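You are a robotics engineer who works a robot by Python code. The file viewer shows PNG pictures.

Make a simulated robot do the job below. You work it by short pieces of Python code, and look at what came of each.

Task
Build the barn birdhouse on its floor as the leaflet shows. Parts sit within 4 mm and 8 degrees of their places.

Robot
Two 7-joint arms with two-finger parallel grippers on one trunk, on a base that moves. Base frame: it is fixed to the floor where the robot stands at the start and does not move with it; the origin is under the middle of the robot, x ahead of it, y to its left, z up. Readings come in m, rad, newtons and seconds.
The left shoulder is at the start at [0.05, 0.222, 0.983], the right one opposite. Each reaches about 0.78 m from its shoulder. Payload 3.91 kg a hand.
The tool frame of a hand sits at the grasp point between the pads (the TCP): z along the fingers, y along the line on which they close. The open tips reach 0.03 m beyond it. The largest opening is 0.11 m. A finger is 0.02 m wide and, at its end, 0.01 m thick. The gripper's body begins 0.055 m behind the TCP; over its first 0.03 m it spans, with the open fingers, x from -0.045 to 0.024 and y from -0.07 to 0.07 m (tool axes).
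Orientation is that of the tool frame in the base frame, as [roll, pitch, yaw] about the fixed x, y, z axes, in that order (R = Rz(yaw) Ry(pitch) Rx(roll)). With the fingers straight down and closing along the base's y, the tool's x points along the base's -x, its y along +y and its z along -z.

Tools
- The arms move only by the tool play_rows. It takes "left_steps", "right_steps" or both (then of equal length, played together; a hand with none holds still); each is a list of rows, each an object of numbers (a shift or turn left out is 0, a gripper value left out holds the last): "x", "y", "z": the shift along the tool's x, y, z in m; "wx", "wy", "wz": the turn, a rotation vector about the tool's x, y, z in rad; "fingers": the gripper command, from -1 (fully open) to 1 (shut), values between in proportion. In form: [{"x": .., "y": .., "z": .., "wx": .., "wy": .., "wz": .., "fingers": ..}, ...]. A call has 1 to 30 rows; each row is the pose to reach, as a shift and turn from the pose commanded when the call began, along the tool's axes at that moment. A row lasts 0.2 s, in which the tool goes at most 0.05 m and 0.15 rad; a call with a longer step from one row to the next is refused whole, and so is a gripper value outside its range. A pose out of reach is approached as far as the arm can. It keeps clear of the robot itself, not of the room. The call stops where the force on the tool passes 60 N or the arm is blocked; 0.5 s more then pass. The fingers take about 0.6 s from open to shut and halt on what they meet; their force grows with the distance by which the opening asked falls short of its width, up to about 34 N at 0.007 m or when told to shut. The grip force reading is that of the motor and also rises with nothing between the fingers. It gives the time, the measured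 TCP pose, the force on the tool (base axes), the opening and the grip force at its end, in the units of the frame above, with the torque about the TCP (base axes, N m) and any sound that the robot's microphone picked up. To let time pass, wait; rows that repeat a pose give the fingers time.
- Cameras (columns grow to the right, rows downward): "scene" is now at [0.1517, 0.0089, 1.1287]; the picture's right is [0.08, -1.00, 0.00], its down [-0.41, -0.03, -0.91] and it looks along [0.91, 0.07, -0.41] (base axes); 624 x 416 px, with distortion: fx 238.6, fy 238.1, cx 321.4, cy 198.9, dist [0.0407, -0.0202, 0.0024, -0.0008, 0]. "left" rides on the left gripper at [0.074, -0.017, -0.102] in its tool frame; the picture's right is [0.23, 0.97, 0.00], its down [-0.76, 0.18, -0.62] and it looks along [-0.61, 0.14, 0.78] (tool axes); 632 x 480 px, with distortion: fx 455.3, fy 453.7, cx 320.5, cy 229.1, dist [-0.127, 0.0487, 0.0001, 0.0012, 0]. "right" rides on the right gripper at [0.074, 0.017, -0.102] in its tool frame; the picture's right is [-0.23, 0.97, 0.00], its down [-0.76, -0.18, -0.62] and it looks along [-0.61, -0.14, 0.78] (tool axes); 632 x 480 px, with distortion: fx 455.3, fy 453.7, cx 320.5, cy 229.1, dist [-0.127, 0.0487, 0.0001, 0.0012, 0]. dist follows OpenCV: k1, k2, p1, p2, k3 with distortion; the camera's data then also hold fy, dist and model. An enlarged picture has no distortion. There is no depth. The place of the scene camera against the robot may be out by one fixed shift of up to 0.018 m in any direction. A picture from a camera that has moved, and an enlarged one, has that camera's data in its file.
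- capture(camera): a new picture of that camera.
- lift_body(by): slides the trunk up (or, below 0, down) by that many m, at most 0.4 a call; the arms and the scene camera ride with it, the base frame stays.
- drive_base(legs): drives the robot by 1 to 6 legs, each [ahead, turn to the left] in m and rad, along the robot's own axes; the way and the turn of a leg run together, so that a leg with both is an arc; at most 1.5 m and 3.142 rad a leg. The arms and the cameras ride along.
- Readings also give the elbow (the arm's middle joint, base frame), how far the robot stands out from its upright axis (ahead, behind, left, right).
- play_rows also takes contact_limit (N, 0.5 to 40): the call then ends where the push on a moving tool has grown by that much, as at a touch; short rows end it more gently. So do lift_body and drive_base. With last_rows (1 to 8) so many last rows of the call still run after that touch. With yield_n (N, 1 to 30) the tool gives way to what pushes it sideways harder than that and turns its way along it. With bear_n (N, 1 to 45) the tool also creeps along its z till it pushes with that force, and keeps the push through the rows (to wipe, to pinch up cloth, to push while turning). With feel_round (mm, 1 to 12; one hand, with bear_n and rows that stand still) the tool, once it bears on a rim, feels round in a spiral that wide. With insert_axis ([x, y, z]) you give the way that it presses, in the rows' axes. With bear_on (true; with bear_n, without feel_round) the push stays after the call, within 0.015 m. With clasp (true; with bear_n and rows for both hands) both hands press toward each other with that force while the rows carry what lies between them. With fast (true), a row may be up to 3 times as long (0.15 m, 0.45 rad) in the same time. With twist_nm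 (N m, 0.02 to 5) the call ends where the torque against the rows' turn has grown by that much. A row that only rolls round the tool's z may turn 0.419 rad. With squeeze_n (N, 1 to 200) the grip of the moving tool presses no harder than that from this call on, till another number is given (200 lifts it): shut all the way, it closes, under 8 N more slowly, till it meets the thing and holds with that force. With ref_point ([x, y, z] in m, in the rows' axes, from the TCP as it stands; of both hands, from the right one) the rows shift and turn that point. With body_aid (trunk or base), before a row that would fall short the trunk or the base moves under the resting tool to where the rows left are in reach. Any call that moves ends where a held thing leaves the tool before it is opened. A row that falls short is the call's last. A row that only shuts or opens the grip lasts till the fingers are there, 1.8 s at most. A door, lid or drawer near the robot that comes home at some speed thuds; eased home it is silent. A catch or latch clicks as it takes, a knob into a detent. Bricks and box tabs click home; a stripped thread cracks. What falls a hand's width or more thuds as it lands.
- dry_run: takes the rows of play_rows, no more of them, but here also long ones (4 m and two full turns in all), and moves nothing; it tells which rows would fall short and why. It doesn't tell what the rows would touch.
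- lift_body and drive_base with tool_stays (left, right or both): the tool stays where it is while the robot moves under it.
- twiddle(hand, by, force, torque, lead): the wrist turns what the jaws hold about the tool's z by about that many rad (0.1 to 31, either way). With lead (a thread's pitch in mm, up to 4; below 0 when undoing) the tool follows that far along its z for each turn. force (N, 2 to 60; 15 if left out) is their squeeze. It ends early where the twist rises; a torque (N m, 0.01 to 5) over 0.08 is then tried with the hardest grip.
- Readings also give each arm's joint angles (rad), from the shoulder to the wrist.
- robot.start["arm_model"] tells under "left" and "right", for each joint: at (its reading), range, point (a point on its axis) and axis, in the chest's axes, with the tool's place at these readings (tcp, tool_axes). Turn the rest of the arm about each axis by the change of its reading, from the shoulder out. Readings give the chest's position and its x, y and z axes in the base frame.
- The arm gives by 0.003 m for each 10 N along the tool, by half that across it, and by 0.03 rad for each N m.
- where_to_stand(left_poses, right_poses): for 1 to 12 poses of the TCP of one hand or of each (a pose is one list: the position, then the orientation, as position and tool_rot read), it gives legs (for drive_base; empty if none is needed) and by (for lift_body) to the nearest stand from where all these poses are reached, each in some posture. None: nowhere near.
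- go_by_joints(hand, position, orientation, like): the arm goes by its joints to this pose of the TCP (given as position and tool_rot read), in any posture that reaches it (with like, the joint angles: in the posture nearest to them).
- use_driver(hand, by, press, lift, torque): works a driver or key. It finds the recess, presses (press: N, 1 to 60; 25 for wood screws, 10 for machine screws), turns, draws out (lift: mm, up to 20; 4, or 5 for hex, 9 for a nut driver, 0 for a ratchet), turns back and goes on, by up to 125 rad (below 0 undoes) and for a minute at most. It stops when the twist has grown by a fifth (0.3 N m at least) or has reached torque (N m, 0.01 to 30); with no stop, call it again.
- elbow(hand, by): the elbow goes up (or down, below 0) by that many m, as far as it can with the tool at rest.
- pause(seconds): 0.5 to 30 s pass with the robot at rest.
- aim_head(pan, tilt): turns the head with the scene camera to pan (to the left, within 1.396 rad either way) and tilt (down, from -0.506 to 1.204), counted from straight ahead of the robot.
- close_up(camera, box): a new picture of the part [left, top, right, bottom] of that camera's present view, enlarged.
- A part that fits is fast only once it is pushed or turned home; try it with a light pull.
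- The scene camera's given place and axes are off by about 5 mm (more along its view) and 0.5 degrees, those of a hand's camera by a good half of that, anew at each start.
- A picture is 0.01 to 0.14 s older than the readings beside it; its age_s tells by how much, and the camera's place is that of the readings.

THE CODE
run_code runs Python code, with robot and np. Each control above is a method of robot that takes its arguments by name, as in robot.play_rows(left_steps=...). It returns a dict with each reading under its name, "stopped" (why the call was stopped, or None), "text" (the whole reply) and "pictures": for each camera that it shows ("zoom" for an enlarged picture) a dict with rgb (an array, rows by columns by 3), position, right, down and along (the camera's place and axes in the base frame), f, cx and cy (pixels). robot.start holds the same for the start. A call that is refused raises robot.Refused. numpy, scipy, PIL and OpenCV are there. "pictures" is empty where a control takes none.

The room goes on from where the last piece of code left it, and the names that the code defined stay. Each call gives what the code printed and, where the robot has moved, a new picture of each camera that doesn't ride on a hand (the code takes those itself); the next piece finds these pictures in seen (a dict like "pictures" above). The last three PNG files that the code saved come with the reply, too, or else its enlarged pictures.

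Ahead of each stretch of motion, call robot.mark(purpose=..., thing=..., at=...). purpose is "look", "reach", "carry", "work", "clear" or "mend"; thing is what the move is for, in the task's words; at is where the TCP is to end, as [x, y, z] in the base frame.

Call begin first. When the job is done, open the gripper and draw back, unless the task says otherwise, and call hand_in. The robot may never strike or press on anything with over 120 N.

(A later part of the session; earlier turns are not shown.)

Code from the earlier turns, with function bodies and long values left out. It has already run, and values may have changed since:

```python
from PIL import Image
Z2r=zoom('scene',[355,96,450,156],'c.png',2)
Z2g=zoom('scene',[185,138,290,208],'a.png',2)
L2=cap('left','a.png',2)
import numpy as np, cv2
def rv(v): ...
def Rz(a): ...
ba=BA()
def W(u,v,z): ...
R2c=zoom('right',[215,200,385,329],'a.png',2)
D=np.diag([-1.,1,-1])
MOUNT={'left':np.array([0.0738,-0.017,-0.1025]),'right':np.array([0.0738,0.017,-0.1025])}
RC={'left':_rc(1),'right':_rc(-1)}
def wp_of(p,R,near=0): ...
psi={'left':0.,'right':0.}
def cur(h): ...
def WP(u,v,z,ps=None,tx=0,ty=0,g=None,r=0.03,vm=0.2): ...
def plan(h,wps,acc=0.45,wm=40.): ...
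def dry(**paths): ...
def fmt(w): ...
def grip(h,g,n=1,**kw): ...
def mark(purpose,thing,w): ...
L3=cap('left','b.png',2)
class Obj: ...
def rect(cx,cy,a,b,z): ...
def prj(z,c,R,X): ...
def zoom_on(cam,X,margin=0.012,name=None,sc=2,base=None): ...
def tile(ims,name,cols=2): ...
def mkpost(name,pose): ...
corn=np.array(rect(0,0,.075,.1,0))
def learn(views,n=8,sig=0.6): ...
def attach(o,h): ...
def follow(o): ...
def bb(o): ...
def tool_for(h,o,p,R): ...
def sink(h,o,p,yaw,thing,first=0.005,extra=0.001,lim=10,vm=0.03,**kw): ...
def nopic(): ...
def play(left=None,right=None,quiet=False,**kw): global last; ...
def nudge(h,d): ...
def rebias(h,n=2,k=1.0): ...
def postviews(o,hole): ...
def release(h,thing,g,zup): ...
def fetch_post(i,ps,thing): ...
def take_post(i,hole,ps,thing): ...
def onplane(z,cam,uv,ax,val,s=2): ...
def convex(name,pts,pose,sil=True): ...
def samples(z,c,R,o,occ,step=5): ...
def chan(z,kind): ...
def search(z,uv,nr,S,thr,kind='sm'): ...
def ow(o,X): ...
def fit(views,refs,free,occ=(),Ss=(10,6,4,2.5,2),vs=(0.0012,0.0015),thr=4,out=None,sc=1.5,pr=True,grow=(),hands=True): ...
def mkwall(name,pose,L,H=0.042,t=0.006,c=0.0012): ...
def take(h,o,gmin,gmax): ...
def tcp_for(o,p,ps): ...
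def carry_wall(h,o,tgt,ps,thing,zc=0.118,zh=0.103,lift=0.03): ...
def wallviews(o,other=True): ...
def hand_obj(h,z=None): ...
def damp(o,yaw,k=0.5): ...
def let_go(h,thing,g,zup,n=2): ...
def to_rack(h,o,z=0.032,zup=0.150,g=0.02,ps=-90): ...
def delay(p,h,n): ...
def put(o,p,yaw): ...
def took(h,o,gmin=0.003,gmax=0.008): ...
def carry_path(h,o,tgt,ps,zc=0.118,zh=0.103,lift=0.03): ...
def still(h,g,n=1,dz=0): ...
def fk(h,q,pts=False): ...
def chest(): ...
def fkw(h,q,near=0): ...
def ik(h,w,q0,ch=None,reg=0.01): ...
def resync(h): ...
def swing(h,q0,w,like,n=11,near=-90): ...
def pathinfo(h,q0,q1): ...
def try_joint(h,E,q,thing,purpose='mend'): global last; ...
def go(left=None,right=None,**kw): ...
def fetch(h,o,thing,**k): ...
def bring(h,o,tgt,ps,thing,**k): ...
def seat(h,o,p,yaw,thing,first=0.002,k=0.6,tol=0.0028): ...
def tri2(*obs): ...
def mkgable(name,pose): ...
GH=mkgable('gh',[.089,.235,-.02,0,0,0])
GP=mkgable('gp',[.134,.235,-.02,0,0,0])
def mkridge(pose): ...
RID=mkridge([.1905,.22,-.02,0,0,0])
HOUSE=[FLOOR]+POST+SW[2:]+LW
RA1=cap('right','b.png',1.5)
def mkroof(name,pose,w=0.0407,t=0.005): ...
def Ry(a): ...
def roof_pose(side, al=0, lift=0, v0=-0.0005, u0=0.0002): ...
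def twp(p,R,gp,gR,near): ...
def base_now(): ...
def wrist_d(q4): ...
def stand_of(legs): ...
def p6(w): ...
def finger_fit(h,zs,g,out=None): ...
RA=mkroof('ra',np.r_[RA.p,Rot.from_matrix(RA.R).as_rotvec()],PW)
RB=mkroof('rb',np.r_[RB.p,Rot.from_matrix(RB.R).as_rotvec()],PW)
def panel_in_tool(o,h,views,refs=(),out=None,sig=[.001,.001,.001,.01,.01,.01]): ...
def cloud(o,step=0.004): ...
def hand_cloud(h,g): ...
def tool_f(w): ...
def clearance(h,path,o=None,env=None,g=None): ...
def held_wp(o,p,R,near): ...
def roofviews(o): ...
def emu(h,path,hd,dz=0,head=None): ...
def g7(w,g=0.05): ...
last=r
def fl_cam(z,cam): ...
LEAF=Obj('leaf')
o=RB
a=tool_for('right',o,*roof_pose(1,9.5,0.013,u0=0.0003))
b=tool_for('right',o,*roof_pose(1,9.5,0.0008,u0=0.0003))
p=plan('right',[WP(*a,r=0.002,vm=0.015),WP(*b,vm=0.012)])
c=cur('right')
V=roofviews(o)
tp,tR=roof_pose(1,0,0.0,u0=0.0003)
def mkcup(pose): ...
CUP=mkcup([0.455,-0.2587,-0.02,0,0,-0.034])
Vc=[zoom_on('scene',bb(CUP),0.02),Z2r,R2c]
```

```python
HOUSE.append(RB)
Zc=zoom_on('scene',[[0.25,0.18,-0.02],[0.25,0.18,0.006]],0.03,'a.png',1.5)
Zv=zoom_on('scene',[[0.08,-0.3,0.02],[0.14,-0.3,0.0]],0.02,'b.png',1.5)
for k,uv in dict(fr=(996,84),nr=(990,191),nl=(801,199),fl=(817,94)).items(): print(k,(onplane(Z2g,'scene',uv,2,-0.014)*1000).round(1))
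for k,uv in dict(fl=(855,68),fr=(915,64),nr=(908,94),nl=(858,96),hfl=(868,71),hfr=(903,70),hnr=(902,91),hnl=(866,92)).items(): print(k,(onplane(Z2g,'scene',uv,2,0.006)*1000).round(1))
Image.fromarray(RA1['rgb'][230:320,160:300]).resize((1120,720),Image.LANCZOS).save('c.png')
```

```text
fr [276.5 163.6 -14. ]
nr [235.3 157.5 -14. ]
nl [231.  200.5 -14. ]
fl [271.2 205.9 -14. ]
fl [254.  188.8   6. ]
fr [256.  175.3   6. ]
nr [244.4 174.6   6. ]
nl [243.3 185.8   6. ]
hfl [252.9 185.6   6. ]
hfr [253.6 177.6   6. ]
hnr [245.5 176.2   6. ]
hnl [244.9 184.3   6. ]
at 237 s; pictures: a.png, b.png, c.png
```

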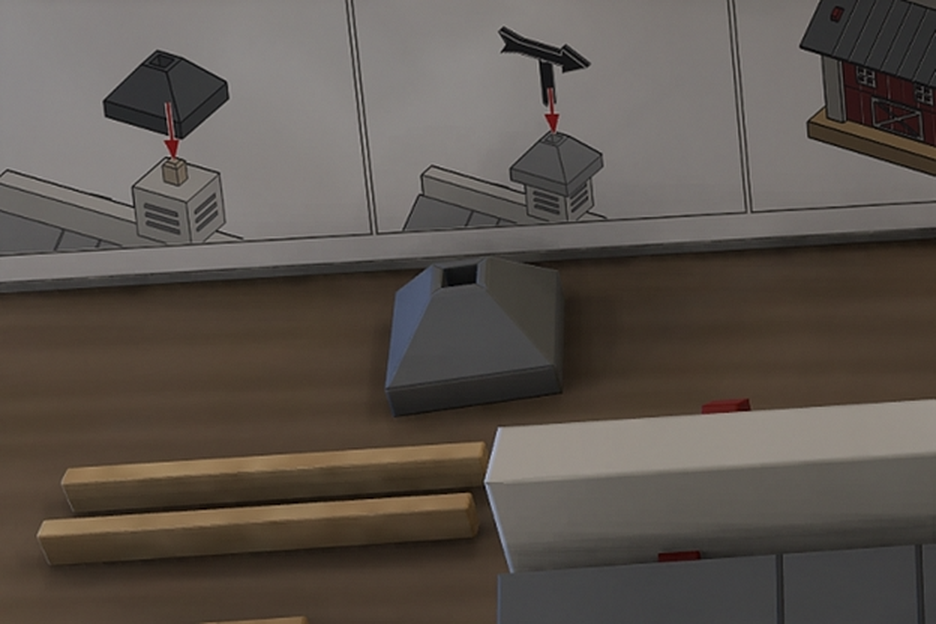

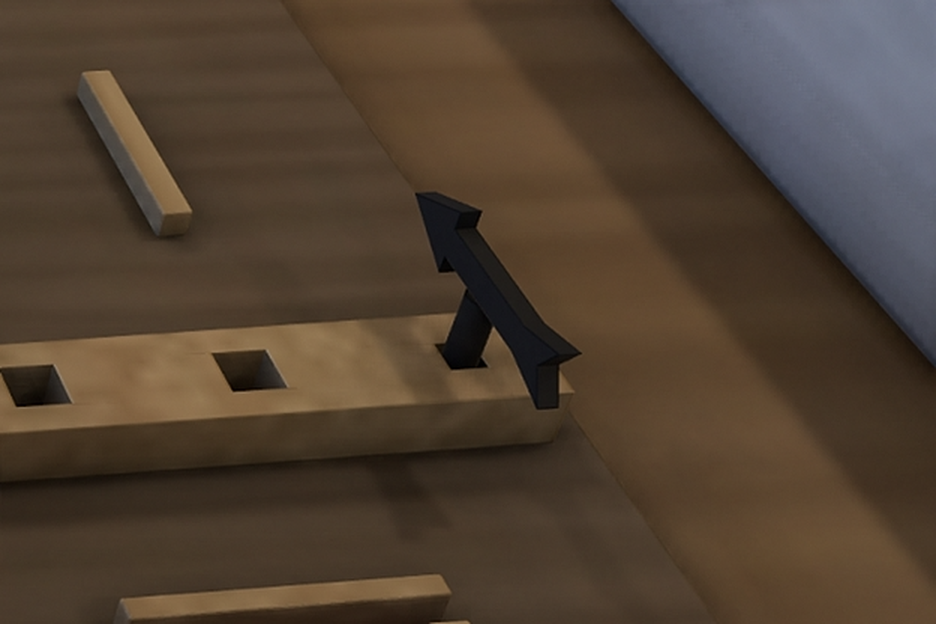

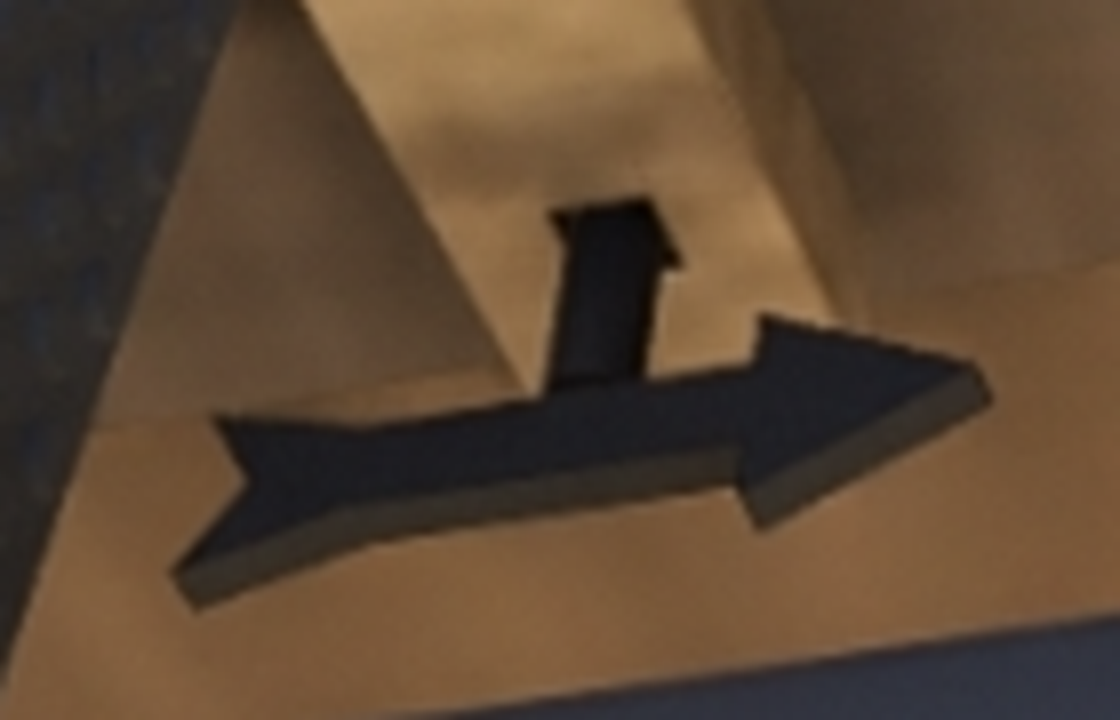

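```python
rebias('right',2,0.7)
CUP=Obj('cup',np.r_[CUP.p,0,0,np.radians(-3.0)]).box((-.0151,.0151),(-.0151,.0151),(0,.0274)); CUP.box((-.004,.004),(-.004,.004),(.0274,.037),edges=False)
gRC=Ry(-50)@Rz(-np.pi)@D; gC=np.array([0,0,0.017])-gRC[:,2]*0.0245
wC=twp(CUP.p,CUP.R,gC,gRC,-180); wC2=twp(CUP.p,CUP.R,gC-gRC[:,2]*0.04,gRC,-180); print(fmt(wC),fmt(wC2))
c=cur('right'); up=c.copy(); up[:3]+=Ry(44.5)[:,2]*0.04
p=plan('right',[WP(*up,r=0.02,vm=0.08),WP(0.22,-0.17,0.16,-135,0,5,g=0.06,r=0.06),WP(0.345,-0.25,0.085,-178,0,-40,g=0.048,r=0.04),WP(*wC2,vm=0.1)])
clearance('right',p,env=HOUSE+[LEAF]); dry(right=np.vstack([p,[np.r_[wC,0.048]]]))
mark('reach','cupola',wC); go(right=p); print(last['right_elbow'],last['chest position'])
V=[zoom_on('right',bb(CUP),0.02),zoom_on('scene',bb(CUP),0.02)]
panel_in_tool(CUP,'right',V,out='a.png',sig=[.002,.002,.0005,.002,.002,.03]); print(gC)
```

```text
rebias [1.  0.1 0.6]
(435.8 -258.3 12.7 ; -183.00 -2.62 -49.93) (405.2 -256.7 38.4 ; -183.00 -2.62 -49.93)
clear (hand,part) mm [(3, None), (17, None), (40, None), (50, None), (52, None), (59, None), (68, None), (78, None), (94, None), (89, None), (88, None), (93, None), (94, None), (90, None), (86, None), (88, None), (95, None), (88, None), (84, None), (83, None), (83, None), (83, None)]
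rows [23] every row is in reach
right t 241.3 cmd (405.2 -256.7 38.4 ; -183.00 -2.62 -49.93) err (-0.1 0.6 -0.8 ; 0.01 -0.08 -0.10) F [-0.7  0.2  0.7] gap 0.0486 0.1 q [ 1.5  1.4 -2.   1.1 -2.1  0.4  1. ]
[0.6723, -0.1389, 1.0461] [0.3542, 0.2761, 1.0629]
med 0.1 n 185 right:[-0.1 -0.1  0.6] scene:[0. 0. 0.]
  cup (455.0 -258.9 -20.3 ; -2.72 -0.02 0.04) sd (0.8 0.8 0.4 ; 0.15 0.11 0.09) n 185
tool in part frame [-49.4   0.2  57.3]  -180.22 -0.27 -50.18)
[-0.0188  0.      0.0327]
at 241 s; pictures: scene, a.png
```

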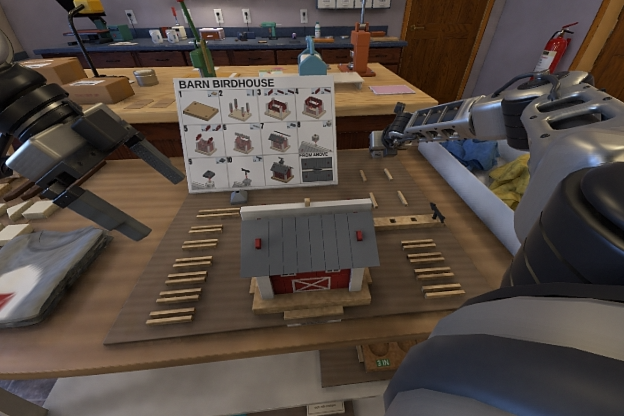

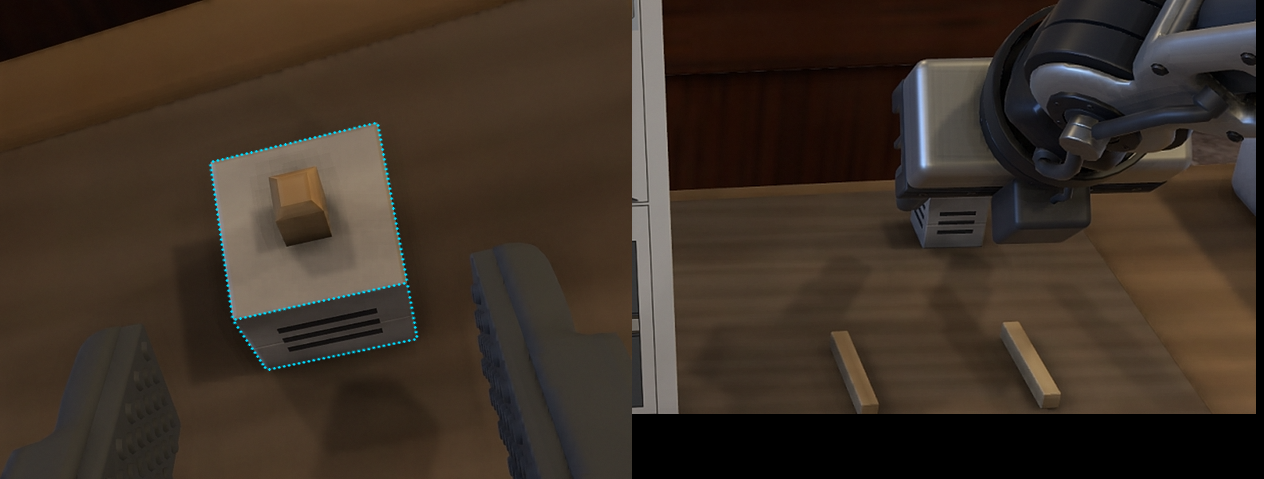

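```python
c=cur('right'); w=c.copy(); w[:3]+=CUP.R@np.array([0.0306,-0.0002,-0.0241]); w[3]+=0.2
mark('reach','cupola',w); go(right=plan('right',[WP(*w,g=0.044,vm=0.06)])); grip('right',0.0); assert 0.027<last['right_finger_gap']<0.032
o=CUP; V=[zoom_on('right',bb(CUP),0.02)]
panel_in_tool(CUP,'right',V,sig=[.001,.001,.0005,.004,.004,.01])
c=cur('right')
p=plan('right',[WP(c[0]-0.004,c[1],c[2]+0.035,*c[3:6],r=0.02,vm=0.07),WP(0.32,-0.20,0.13,-168,8,-35,r=0.05),WP(0.195,-0.055,0.175,-135,21,-21)])
clearance('right',p,o,env=HOUSE+[LEAF],g=0.03); mark('carry','cupola',p[-1]); go(right=p); print(last['right_elbow']); nopic()
```

```text
right t 242.9 cmd (435.7 -258.3 14.3 ; -182.80 -2.62 -49.93) err (-0.9 0.2 1.6 ; -0.11 0.03 0.01) F [ 0.4  0.3 -0.1] gap 0.0439 0.0 q [ 1.4  1.2 -2.   0.7 -1.7  0.3  0.7]
right t 243.5 cmd (435.7 -258.3 14.3 ; -182.80 -2.62 -49.93) err (-0.9 0.1 1.6 ; -0.12 0.02 0.01) F [ 0.7 -0.4  0.4] gap 0.0289 33.8 q [ 1.4  1.2 -2.   0.7 -1.7  0.3  0.7]
med 0.05 n 66 right:[0.4 0.1 1. ]
  cup (454.4 -259.0 -20.7 ; -2.70 -0.00 0.06) sd (0.6 0.6 0.4 ; 0.28 0.22 0.22) n 66
tool in part frame [-20.1  -0.3  36.5]  -180.20 -0.30 -50.02)
clear (hand,part) mm [(83, 184), (83, 178), (81, 163), (69, 134), (70, 111), (78, 89), (68, 70), (71, 64), (85, 75), (98, 91), (98, 115), (94, 113), (94, 109)]
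right t 246.6 cmd (195.0 -55.0 175.0 ; -135.00 21.00 -21.00) err (0.6 -0.8 -0.2 ; 0.27 -0.06 0.06) F [-0.3 -0.6 -0.1] gap 0.0289 33.9 q [ 1.8  1.6 -1.6  1.9 -1.7  1.2  0.3]
[0.6259, -0.1731, 1.0654]
at 247 s; pictures: scene, a.png
```

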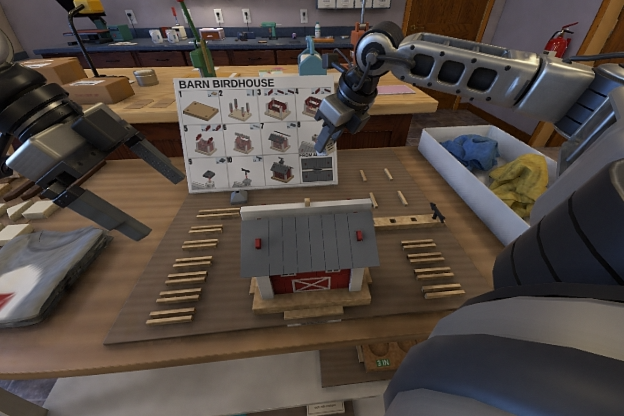

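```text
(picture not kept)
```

```python
wCf=held_wp(CUP,np.array([0.0003,-0.0004,0.1534]),Rz(np.pi/2),-90); print(fmt(wCf))
SR=[g7(w) for w in (cur('right'),wCf+[0,0,0.04,0,0,0],wCf,wCf+[0,-0.05,0.05,0,0,0],[0.11,-0.3,0.12,0,0,0],[0.11,-0.3,0.04,0,0,0],[0.11,-0.3,0.15,0,0,0],[0,0,0.29,-90,0,0],[0,0,0.245,-90,0,0])]
SL=[g7(w) for w in (cur('left'),[0.22,0.18,0.1,7,0,-12],[0.246,0.18,0.01,7,1.5,-12],[0.2,0.18,0.15,0,0,-12],[0,0,0.25,-90,-12,0],[0,0,0.21,-90,-12,0])]
cp,cR=chest(); b=base_now()
for hd in (-6,-10):
  for dz in (0,0.04):
    ch=(cp+[0,0,dz],Rz(np.radians(hd-b[2]))@cR)
    for h,nm,w,q0 in (('right','park',SR[0],[1.8,0.3,-1.8,1,-1.4,1.2,0.3]),('right','cup',SR[2],[1.8,0.4,-1.8,1.5,-1.8,0.9,0]),('right','vane',SR[5],[1.5,0.4,-1.8,0.8,-1.4,1.3,-2.4]),('right','vane top',SR[7],[2.1,0.1,-1.9,1.3,-1.0,1.8,-0.4]),('left','cap',SL[2],[1.3,0.3,-1.5,0.5,1.5,-1.2,0.3]),('left','cap top',SL[4],[1.8,0.4,-1.5,1.6,1.8,-1.7,-0.3])):
        q,e1,e2=ik(h,w[:6],np.array(q0),ch); P=fk(h,q,True)[2]
        print(hd,dz,nm,q.round(2),round(e1,4),round(e2,3),'reach',np.linalg.norm(P[5]-P[1]).round(3))
nopic()
```

```text
(0.6 -20.5 189.9 ; -90.20 50.02 -0.30)
-6 0 park [ 1.71  0.16 -1.68  0.98 -1.36  1.06 -0.09] 0.0 0.0 reach 0.536
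-6 0 cup [ 1.48  0.59 -1.4   1.78 -1.17  0.95 -0.61] 0.0 0.0 reach 0.399
-6 0 vane [ 1.58  0.58 -1.83  1.16 -1.46  1.34 -2.68] 0.0 0.0 reach 0.512
-6 0 vane top [ 2.14  0.03 -1.72  1.28 -0.99  1.62 -0.46] 0.0 0.0 reach 0.494
-6 0 cap [ 1.39  0.39 -1.56  0.71  1.39 -1.23  0.57] 0.0 0.0 reach 0.563
-6 0 cap top [ 1.81  0.51 -1.4   1.73  1.87 -1.61 -0.19] 0.0 0.0 reach 0.41
-6 0.04 park [ 1.65  0.17 -1.71  0.99 -1.39  0.99 -0.09] 0.0 0.0 reach 0.534
-6 0.04 cup [ 1.41  0.59 -1.44  1.78 -1.21  0.88 -0.66] 0.0 0.0 reach 0.4
-6 0.04 vane [ 1.51  0.55 -1.85  1.11 -1.48  1.27 -2.69] 0.0 0.0 reach 0.518
-6 0.04 vane top [ 2.09  0.05 -1.75  1.36 -1.04  1.54 -0.42] 0.0 0.0 reach 0.48
-6 0.04 cap [ 1.32  0.34 -1.56  0.6   1.39 -1.15  0.53] 0.0 0.0 reach 0.572
-6 0.04 cap top [ 1.74  0.53 -1.44  1.79  1.8  -1.54 -0.19] 0.0 0.0 reach 0.398
-10 0 park [ 1.7   0.03 -1.66  0.84 -1.33  1.08 -0.18] 0.0 0.0 reach 0.551
-10 0 cup [ 1.46  0.48 -1.38  1.71 -1.17  0.98 -0.64] 0.0 0.0 reach 0.415
-10 0 vane [ 1.57  0.45 -1.82  1.05 -1.45  1.36 -2.73] 0.0 0.0 reach 0.527
-10 0 vane top [ 2.14 -0.06 -1.7   1.19 -0.99  1.63 -0.51] 0.0 0.0 reach 0.507
-10 0 cap [ 1.38  0.55 -1.55  0.87  1.37 -1.23  0.65] 0.0 0.0 reach 0.548
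-10 0 cap top [ 1.81  0.61 -1.4   1.8   1.87 -1.61 -0.15] 0.0 0.0 reach 0.395
-10 0.04 park [ 1.63  0.03 -1.69  0.85 -1.36  1.01 -0.17] 0.0 0.0 reach 0.55
-10 0.04 cup [ 1.39  0.48 -1.42  1.71 -1.2   0.93 -0.69] 0.0 0.0 reach 0.415
-10 0.04 vane [ 1.5   0.42 -1.84  1.   -1.47  1.29 -2.75] 0.0 0.0 reach 0.534
-10 0.04 vane top [ 2.08 -0.04 -1.74  1.28 -1.03  1.55 -0.47] 0.0 0.0 reach 0.494
-10 0.04 cap [ 1.31  0.5  -1.56  0.78  1.37 -1.16  0.62] 0.0 0.0 reach 0.557
-10 0.04 cap top [ 1.74  0.63 -1.44  1.86  1.8  -1.54 -0.14] 0.0 0.0 reach 0.383
at 247 s; pictures: a.png
```

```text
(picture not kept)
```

```python
mark('carry','cupola',cur('right'))
r=robot.drive_base(legs=[[0,-0.88]],tool_stays='both'); print(r['stopped'],r['right_joint angles'],r['left_joint angles'],r['right_finger_gap'])
r=robot.aim_head(pan=0.17,tilt=0.66); last=r; print(base_now(),r['chest position'])
for h in ('left','right'): print(h,fmt(cur(h)),fmt(resync(h)))
SCN=[np.zeros(3),np.zeros(3)]
V=[zoom_on('scene',np.vstack([corn,bb(RID),bb(RA)]),0.01),zoom_on('left',np.vstack([bb(GP),bb(RID),corn[2:]]),0.006)]
x=fit(V,HOUSE,[],vs=(0.008,0.006),Ss=(25,15,10,6,4,2.5,2),out='a.png',sc=1.0); print(np.degrees(x.reshape(-1,6)[:,3:]).round(2)); SCN=[x[:3].copy(),x[3:6].copy()]
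```

```text
None [1.62, 0.026, -1.497, 0.826, -1.501, 1.148, -0.173] [1.171, 1.412, -0.904, 1.984, 2.002, -1.482, -0.791] 0.0289
[ -0.4197  -0.0059 -10.7387] [0.355, 0.2783, 1.0659]
left (-0.9 213.1 200.2 ; -89.29 -29.99 -0.21) (2.7 207.6 200.0 ; -90.22 -29.89 0.27)
right (195.0 -55.0 175.0 ; -135.00 21.00 -21.00) (195.6 -64.6 174.1 ; -135.68 20.60 -21.28)
med 0.33 n 1481 scene:[-3.1  2.1 -0.5] left:[-2.   2.3 -1. ]
[[-0.28 -0.13 -0.2 ]
 [-0.17 -0.22  0.16]]
at 256 s; pictures: scene, a.png
```

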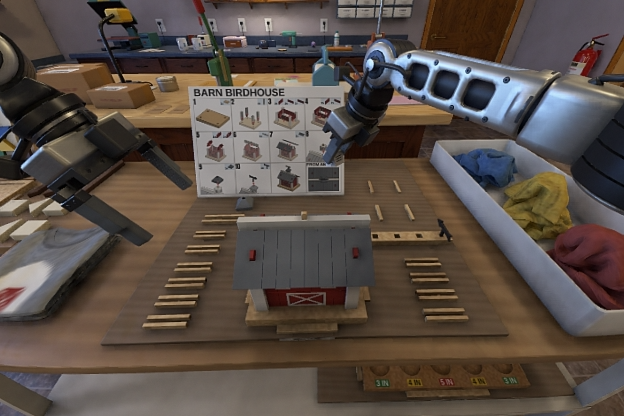

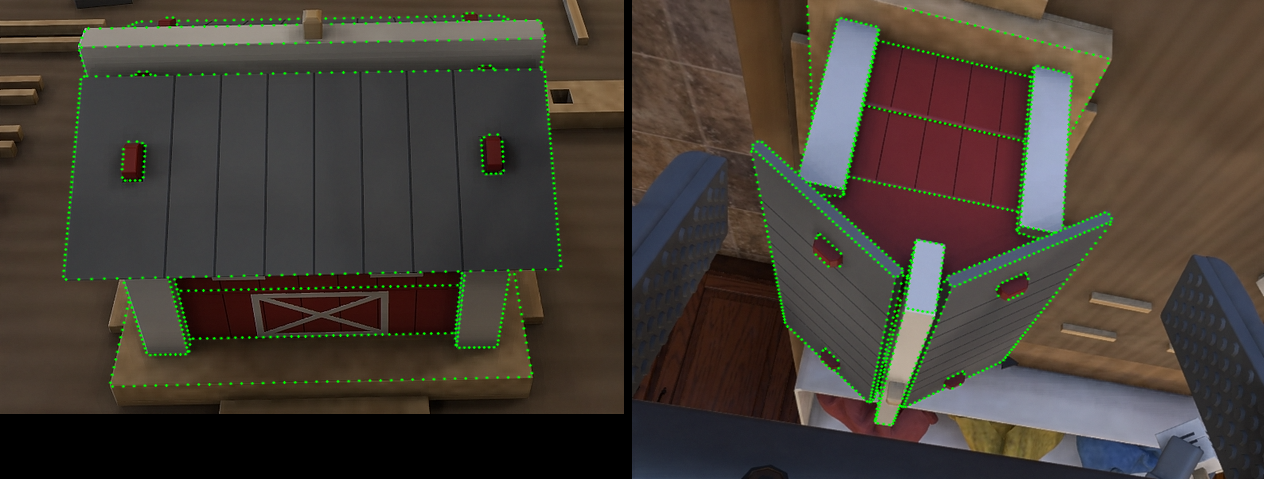

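```python
for sx in (1,-1):
    for sy in (1,-1): RID.E.append((np.array([sx*.0042,sy*.0042,.0315]),np.array([sx*.0042,sy*.0042,.0395])))
o=CUP; wH=held_wp(o,np.array([0.001,-0.0004,0.172]),Rz(np.pi/2),-90)
p=plan('right',[WP(0.06,-0.04,0.235,-100,43,-7,r=0.05),WP(*(wH+[0,0,0.018,0,0,0]),r=0.012,vm=0.12),WP(*wH,vm=0.05)])
clearance('right',p,o,g=0.03); mark('carry','cupola',p[-1]); go(right=p); follow(o); print(last['right_elbow'])
def topviews(o,other=None):
    X=np.vstack([bb(o),[[0,.03,.14],[0,-.03,.14]]]); h=o.hand
    V=[zoom_on('scene',np.vstack([bb(RID),bb(RA),bb(o)]),0.006),zoom_on('scene',X,0.01),zoom_on(h,X,0.02)]
    if other: V.append(zoom_on(other,np.vstack([X,bb(GP if other=='left' else GH)]),0.004))
    return V
V=topviews(o,'left')
x=fit(V,[q for q in HOUSE if q is not RID],[(o,[.002,.002,.002,.01,.01,.01]),(RID,[.0003,.0005,.0003,.002,.003,.002])],out='a.png',sc=1.1,vs=(0.002,0.002))
```

```text
clear (hand,part) mm [(91, 106), (88, 95), (80, 85), (78, 80), (79, 74), (66, 67), (50, 46), (41, 31), (37, 27), (28, 16), (22, 9)]
right t 258.8 cmd (1.3 -20.5 208.5 ; -90.20 50.02 -0.30) err (1.3 0.5 -0.4 ; -0.28 0.03 -0.17) F [-0.7  0.5  0.4] gap 0.0289 33.7 q [ 1.4  0.4 -1.2  1.7 -1.2  1.1 -0.6]
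[0.4903, -0.17, 1.0226]
med 0.33 n 1731 scene:[0.1 0.3 0.3] scene:[-1.6  0.5  1. ] right:[-0.9 -2.   1.7] left:[-1.9  2.5 -0.7]
  cup (1.8 -1.2 171.0 ; 90.64 -0.54 0.10) sd (0.2 0.1 0.1 ; 0.20 0.25 0.36) n 225
  ridge (0.3 -0.2 122.6 ; 0.11 0.03 0.13) sd (0.1 0.1 0.1 ; 0.04 0.07 0.12) n 360
at 259 s; pictures: scene, a.png
```

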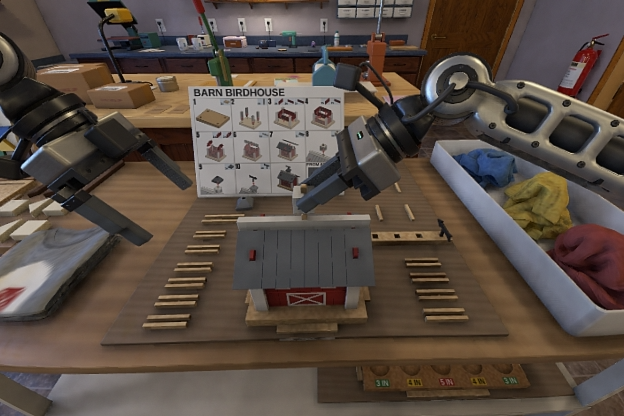

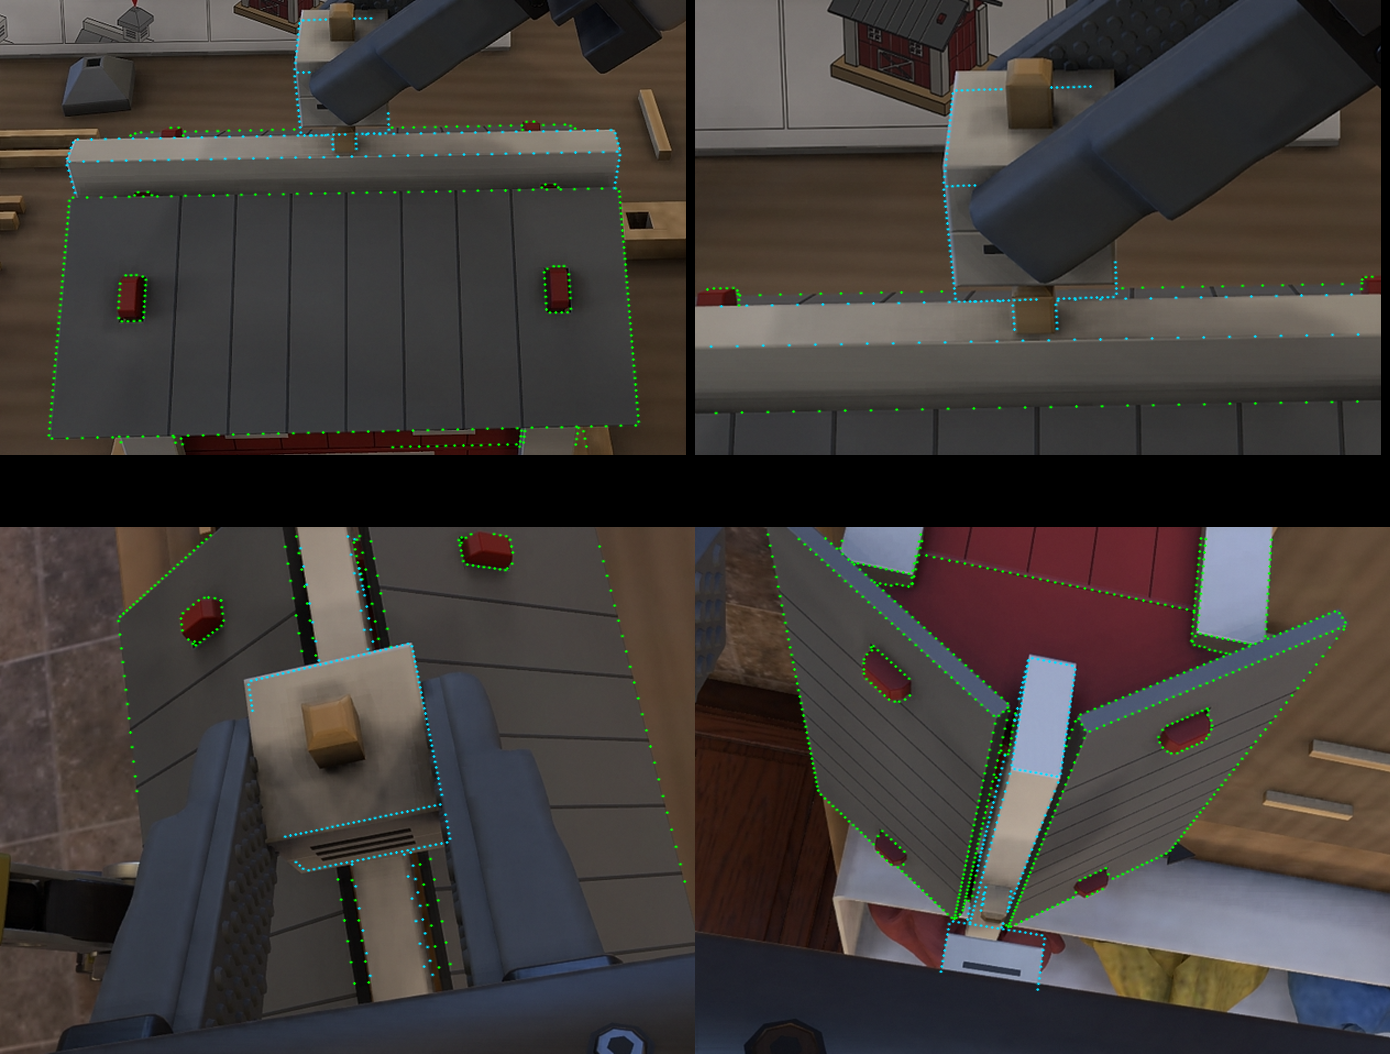

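```python
o.p=o.p+[0.0005,0,0.0033]; o.R=Rz(np.pi/2)
x=fit(V,[q for q in HOUSE if q is not RID],[(o,[.002,.002,.002,.01,.01,.01]),(RID,[.0003,.0005,.0003,.002,.003,.002])],out='a.png',sc=1.1,vs=(0.002,0.002),Ss=(8,6,4,2.5,2))
```

```text
med 0.3 n 1864 scene:[-0.  -0.2  0.2] scene:[-0.9 -0.1 -0.1] right:[-0.9 -0.4  1.7] left:[-1.9  2.5 -0.7]
  cup (1.7 -1.8 174.9 ; 89.85 -0.04 0.16) sd (0.1 0.1 0.1 ; 0.15 0.15 0.16) n 344
  ridge (0.3 -0.4 122.6 ; 0.08 0.10 0.05) sd (0.1 0.1 0.1 ; 0.04 0.07 0.12) n 365
at 259 s; pictures: a.png
```

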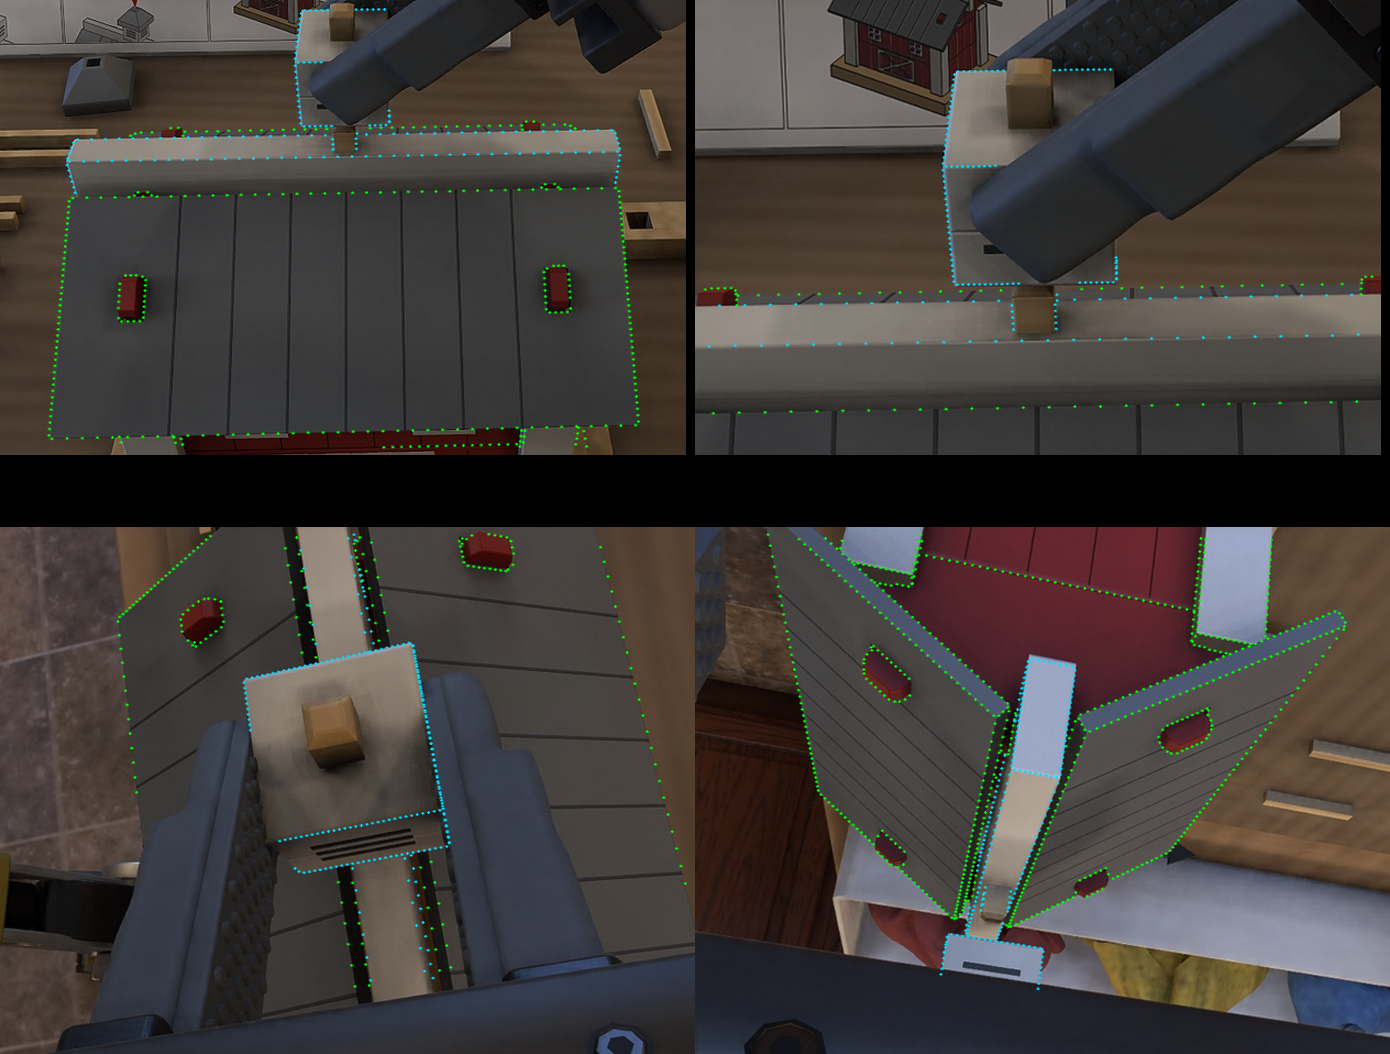

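```python
attach(o,'right'); damp(o,90,0.7)
r=sink('right',o,[0.0004,-0.0005,0.1537],90,'cupola',first=0.003,extra=0.003,lim=7,vm=0.02)
follow(o); print(fmt(o.wp()))
V=topviews(o,'left')
x=fit(V,HOUSE,[(o,[.002,.002,.002,.01,.01,.01])],out='a.png',sc=0.8,vs=(0.002,0.002))
```

```text
cup in tool [-12.9  -1.6  34.8]
right t 260.5 cmd (-0.1 -19.2 184.3 ; -89.99 50.05 -0.24) err (-0.0 -0.8 3.6 ; 0.09 0.27 0.02) F [ 1.3 -0.4  4.3] gap 0.0289 34.0 q [ 1.4  0.4 -1.3  1.7 -1.3  1.1 -0.6]
stopped None left to go -0.1
(-1.7 -1.2 155.0 ; 90.30 0.27 -0.06)
med 0.35 n 1630 scene:[0.2 0.  0.7] scene:[-0.1 -0.   1. ] right:[ 0.6 -0.2  1. ] left:[-1.4  2.6 -0.8]
  cup (-0.3 -1.0 154.3 ; 90.10 0.17 -0.11) sd (0.1 0.1 0.1 ; 0.18 0.15 0.23) n 302
at 261 s; pictures: scene, a.png
```

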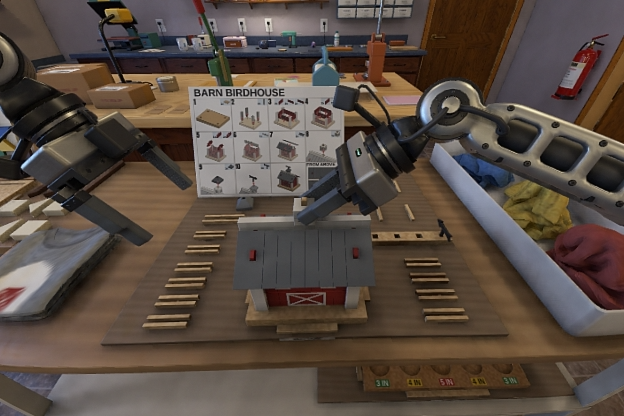

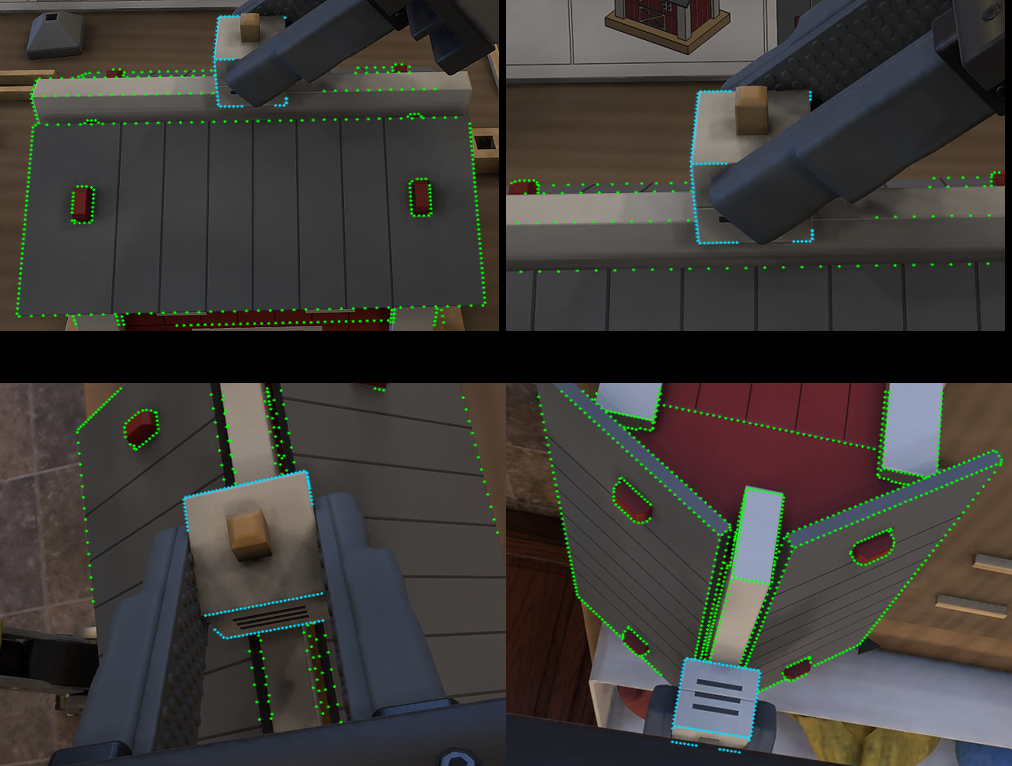

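```python
for k,(X,Y) in dict(tb=(217,414),tn=(246,481),tt=(170,572),stl=(340,511),str_=(737,445),ht=(745,497),tip=(975,363),hb=(761,314),sbr=(755,363),sbl=(365,428),stemL=(548,390),stemR=(643,378),h1=(545,212),h2=(650,196),h3=(684,268)).items():
    uv=(160+(X+.5)/8-.5,230+(Y+.5)/8-.5)
    P=onplane(RA1,'right',uv,1,-0.2975 if not k.startswith('stem') else -0.300,1) if k[0]!='h' or k in('ht','hb') else onplane(RA1,'right',uv,2,-0.0046,1)
    print(k,((P-[0.11,-0.3,-0.0046])*1000).round(1),end='; ')
print()
Zc2=zoom_on('scene',[[0.25,0.18,-0.02],[0.25,0.18,0.006]],0.03); Zv2=zoom_on('scene',[[0.08,-0.3,0.02],[0.14,-0.3,0.0]],0.02)
def mkcap(pose,a=.021,s=.008,H=.026,t=.0063):
    o=Obj('cap',pose).box((-a,a),(-a,a),(0,s)); o.loft(np.array(rect(0,0,a,a,s)),np.array(rect(0,0,t,t,H))); o.loop(rect(0,0,.004,.004,H)); o.cen=np.zeros(3); return o
Z2g['stand']=0
for s,H in ((.007,.026),(.008,.026),(.009,.026),(.008,.025),(.008,.027)):
    CAP=mkcap([0.2505,0.1805,-.02,0,0,np.radians(7)],s=s,H=H); VV=[Z2g,Zc2,L3,L2]
    fit(VV,[],[(CAP,[.002,.002,.0003,.002,.002,.05])],occ=[RID] if 0 else [],hands=False,pr=False,out='a.png',sc=0.9,Ss=(6,4,2.5,2))
    rr=np.concatenate([((prj(z,*z['c'],q.w(X))-uv)*nr).sum(1) for z in VV for q,X,uv,nr in z['M']]); print(s,H,len(rr),np.mean(np.minimum(abs(rr),1.5)).round(3),fmt(CAP.wp()))
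nopic()
```

```text
tb [-31.    2.5  15.2]; tn [-26.9   2.5  22.9]; tt [-31.6   2.5  30.9]; stl [-18.1   2.5  27.5]; str_ [13.8  2.5 27.2]; ht [15.   2.5 32.4]; tip [32.1  2.5 22.9]; hb [14.5  2.5 14.2]; sbr [14.5  2.5 19.3]; sbl [-17.5   2.5  19.3]; stemL [-3.7  0.  16.1]; stemR [ 4.2  0.  16.5]; h1 [-4.8  3.6  0. ]; h2 [4.  3.3 0. ]; h3 [ 3.8 -5.3  0. ]; 
0.007 0.026 503 0.559 (250.7 180.6 -20.0 ; 7.69 -0.02 -0.00)
0.008 0.026 512 0.637 (251.1 180.6 -20.1 ; 7.39 -0.03 0.05)
0.009 0.026 511 0.486 (250.9 180.7 -20.1 ; 7.44 -0.03 0.03)
0.008 0.025 507 0.535 (251.1 180.6 -20.0 ; 7.41 -0.03 0.03)
0.008 0.027 493 0.582 (250.6 180.5 -20.1 ; 7.44 -0.02 0.02)
at 261 s; pictures: a.png
```

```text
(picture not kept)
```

```python
best=None
for a,s,H,t in ((.021,.009,.025,.0063),(.021,.010,.025,.0063),(.021,.010,.026,.0063),(.021,.009,.026,.006),(.021,.009,.0255,.0065),(.021,.0095,.0255,.006)):
    q_=mkcap([0.2508,0.1806,-.02,0,0,np.radians(7.4)],a,s,H,t); VV=[Z2g,Zc2,L3,L2]
    fit(VV,[],[(q_,[.002,.002,.0003,.002,.002,.05])],hands=False,pr=False,Ss=(6,4,2.5,2))
    rr=np.concatenate([((prj(z,*z['c'],q.w(X))-uv)*nr).sum(1) for z in VV for q,X,uv,nr in z['M']]); e=np.mean(np.minimum(abs(rr),1.5)); print(a,s,H,t,e.round(3),fmt(q_.wp()))
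    if best is None or e<best[0]: best=(e,q_,(a,s,H,t))
CAP=best[1]; CAP.R=Rz(np.radians(7.4)); CAP.p[2]=-0.02
def mkvane(pose):
    poly=np.array([(-31.3,-8),(-18,-4),(14.3,-4),(14.3,-9),(32,0),(14.3,9),(14.3,4),(-18,4),(-31.3,8),(-27,0)])/1000
    o=Obj('vane',pose).prism(poly,-.0025,.0025,ax=1); o.prism([(.0038*np.cos(a),.0038*np.sin(a)) for a in np.arange(8)*np.pi/4],-.030,-.004,edges=False); o.cen=np.zeros(3); return o
VAN=mkvane([0.11,-0.30,-0.0046+0.0232,0,0,0])
let_go('right','cupola',0.046,0.24); HOUSE.append(CUP)
c=cur('right'); zt=tool_f(c)[1][:,2]; up=c.copy(); up[:3]-=zt*0.045
wV=[0.110,-0.300,0.0186-0.008+0.0295]
pr=plan('right',[WP(*up,r=0.02,vm=0.08),WP(0.08,-0.24,0.19,-30,12,0,g=0.024,r=0.06),WP(wV[0],wV[1],0.11,-3,0,0,r=0.02,vm=0.15),WP(wV[0],wV[1],wV[2]+0.028,0,0,0,vm=0.08)])
gRP=Ry(-7)@D; gP=np.array([0,0,0.0025])-gRP[:,2]*0.0295; wP=twp(CAP.p,CAP.R,gP,gRP,0); wP2=twp(CAP.p,CAP.R,gP-gRP[:,2]*0.036,gRP,0); print(fmt(wP))
pl=plan('left',[WP(0.17,0.19,0.15,-15,-6,-7,g=0.06,r=0.06),WP(*(wP2+[-0.005,0,0.035,-2,0,0]),r=0.02,vm=0.15),WP(*wP2,vm=0.08)]); pl=delay(pl,'left',max(0,len(pr)-len(pl)))
clearance('right',pr); clearance('left',np.vstack([pl[-8:],[np.r_[wP,0.06]]]),env=[LEAF]); dry(left=np.vstack([pl,[np.r_[wP,0.06]]]))
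mark('reach','cupola cap and weather vane',wP); go(left=pl,right=pr); print(last['left_elbow'],last['right_elbow'])
V=[zoom_on('left',bb(CAP),0.02),zoom_on('scene',bb(CAP),0.02)]
panel_in_tool(CAP,'left',V,out='a.png',sig=[.002,.002,.0005,.002,.002,.03]); print(gP)
V=[zoom_on('right',bb(VAN),0.02),zoom_on('scene',bb(VAN),0.02)]
panel_in_tool(VAN,'right',V,out='b.png',sig=[.001,.001,.001,.03,.03,.05])
```

```text
0.021 0.009 0.025 0.0063 0.458 (250.6 180.6 -20.1 ; 7.40 -0.05 -0.01)
0.021 0.01 0.025 0.0063 0.438 (250.2 180.7 -20.1 ; 7.41 -0.05 -0.01)
0.021 0.01 0.026 0.0063 0.476 (250.1 180.6 -20.1 ; 7.43 -0.03 -0.01)
0.021 0.009 0.026 0.006 0.483 (250.8 180.6 -20.1 ; 7.40 -0.03 0.02)
0.021 0.009 0.0255 0.0065 0.427 (250.8 180.6 -20.1 ; 7.40 -0.04 0.01)
0.021 0.0095 0.0255 0.006 0.469 (250.3 180.6 -20.1 ; 7.33 -0.04 0.01)
(247.2 180.2 11.8 ; 7.40 0.90 -6.94)
clear (hand,part) mm [(8, None), (8, None), (21, None), (31, None), (24, None), (24, None), (34, None), (52, None), (75, None), (91, None), (105, None), (119, None), (133, None), (137, None), (142, None), (141, None), (137, None), (133, None), (132, None)]
clear (hand,part) mm [(164, None), (148, None), (129, None), (106, None), (81, None), (61, None), (50, None), (44, None), (25, None)]
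rows [20] every row is in reach
left t 265.3 cmd (242.9 179.6 47.5 ; 7.40 0.90 -6.94) err (-1.4 0.7 0.0 ; -0.21 0.17 0.22) F [ 0.2 -0.3  0.7] gap 0.0609 0.0 q [ 1.3  0.5 -1.2  0.8  1.2 -1.5  0.6]
right t 265.3 cmd (110.0 -300.0 68.1 ; 0.00 0.00 0.00) err (1.4 -1.6 1.0 ; 0.18 0.05 0.28) F [ 0.5  0.4 -1.3] gap 0.0247 0.0 q [ 1.4  0.4 -1.5  1.  -1.7  1.6 -2.7]
[0.794, 0.4482, 1.0048] [0.4909, -0.1677, 1.033]
med 0.12 n 477 left:[ 1.1 -0.7 -1.4] scene:[-0.8  0.7  0.1]
  cap (249.0 180.7 -19.5 ; 7.48 -0.05 -0.05) sd (0.7 0.6 0.4 ; 0.11 0.10 0.11) n 477
tool in part frame [-6.  -0.1 65.6]  -0.34 0.18 -6.74)
[-0.0036  0.      0.0318]
med 0.14 n 282 right:[ 0.1  0.1 -0.3] scene:[ 0.2  0.5 -0.1]
  vane (109.4 -300.9 19.2 ; 0.07 -0.34 -0.13) sd (0.6 0.6 0.6 ; 0.11 0.30 0.34) n 282
tool in part frame [ 1.8 -1.1 49.1]  0.13 0.40 0.40)
at 265 s; pictures: scene, a.png, b.png
```

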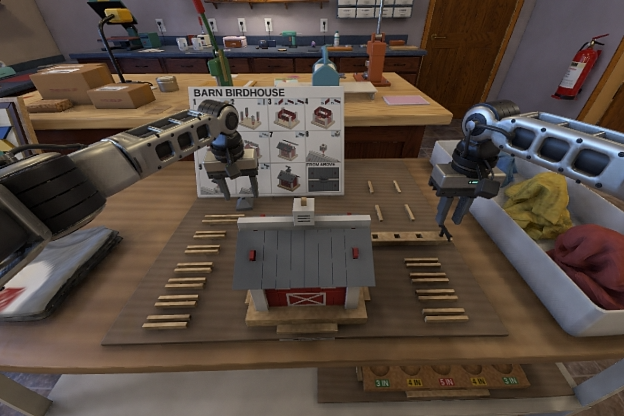

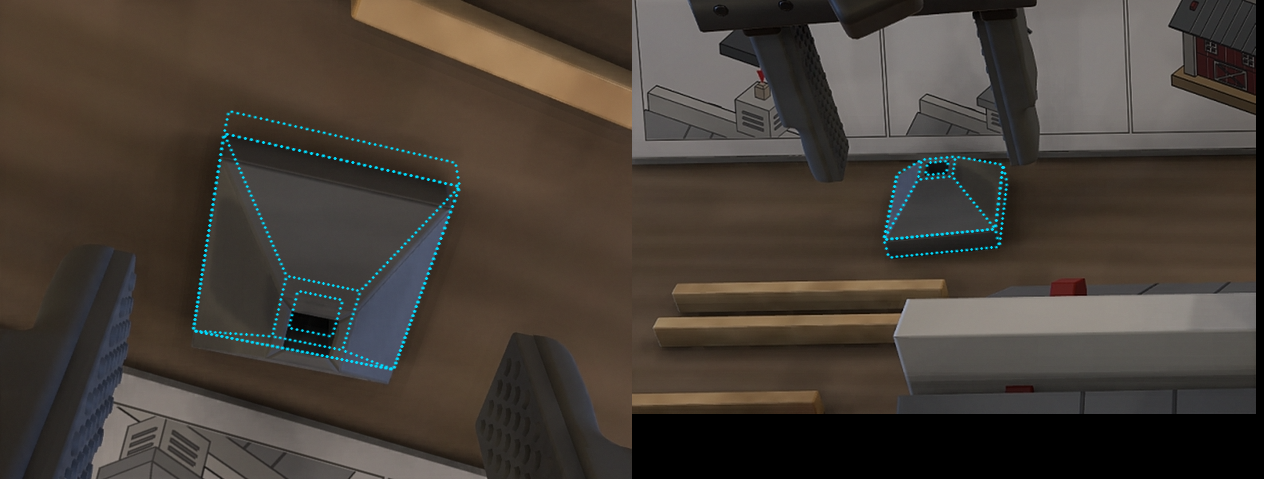

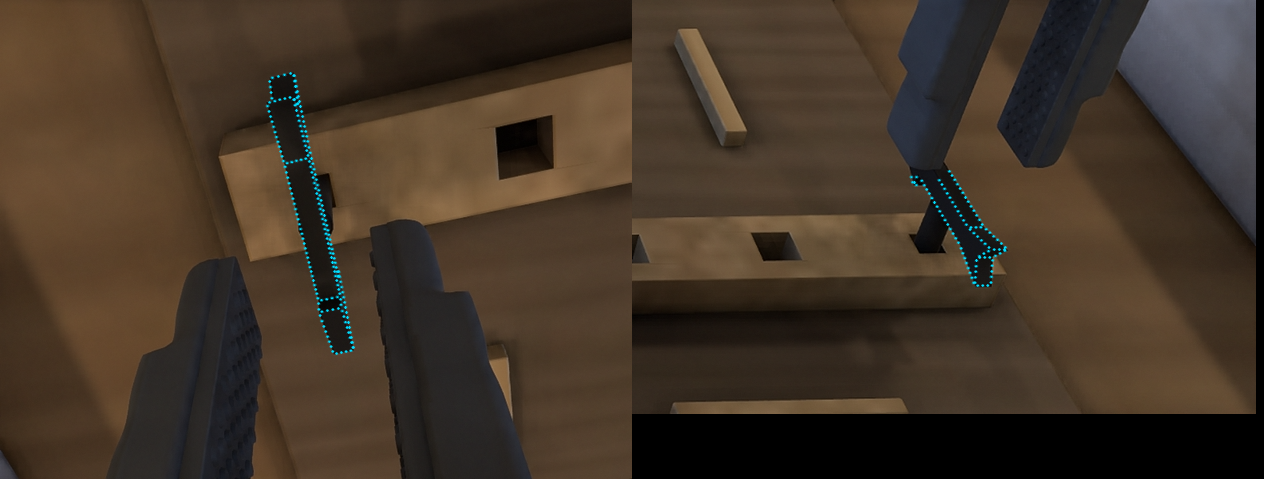

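```python
CAP.p=np.array([0.2525,0.1806,-0.02]); CAP.R=Rz(np.radians(7.4))
V=[zoom_on('left',bb(CAP),0.02),zoom_on('scene',bb(CAP),0.02)]
fit(V,[],[(CAP,[.002,.002,.0005,.002,.002,.03])],vs=(0.003,0.002),Ss=(16,10,6,4,2.5,2),out='a.png',sc=1.1,grow=[[CAP]])
def tool_rel(o,h,z):
    c,R=z['c']; cc=ba.P['cam_'+h]; Rn=R@rv(cc[3:]).T; pn=c-Rn@cc[:3]; Rt=Rn@RC[h].T; pt=pn-Rt@MOUNT[h]
    o.rel=(Rt.T@(o.p-pt),Rt.T@o.R); o.hand=h; t=o.R.T@(pt-o.p); print('tool in part frame',(t*1000).round(1),fmt(wp_of(W(0,0,0),Rz(ba.P['floor'][3])@o.R.T@Rt,psi[h]))[14:]); return t
tP=tool_rel(CAP,'left',V[0])
```

```text
med 0.14 n 674 left:[ 0.3 -1.1 -0.5] scene:[-1.5 -0.2  4.1]
  cap (253.1 181.2 -20.1 ; 7.47 -0.11 0.02) sd (1.5 1.5 0.5 ; 0.13 0.10 0.11) n 674
grow [-0.18  0.07  1.09]
tool in part frame [-10.9  -0.4  67.2]  -0.32 0.31 -6.89)
at 265 s; pictures: a.png
```

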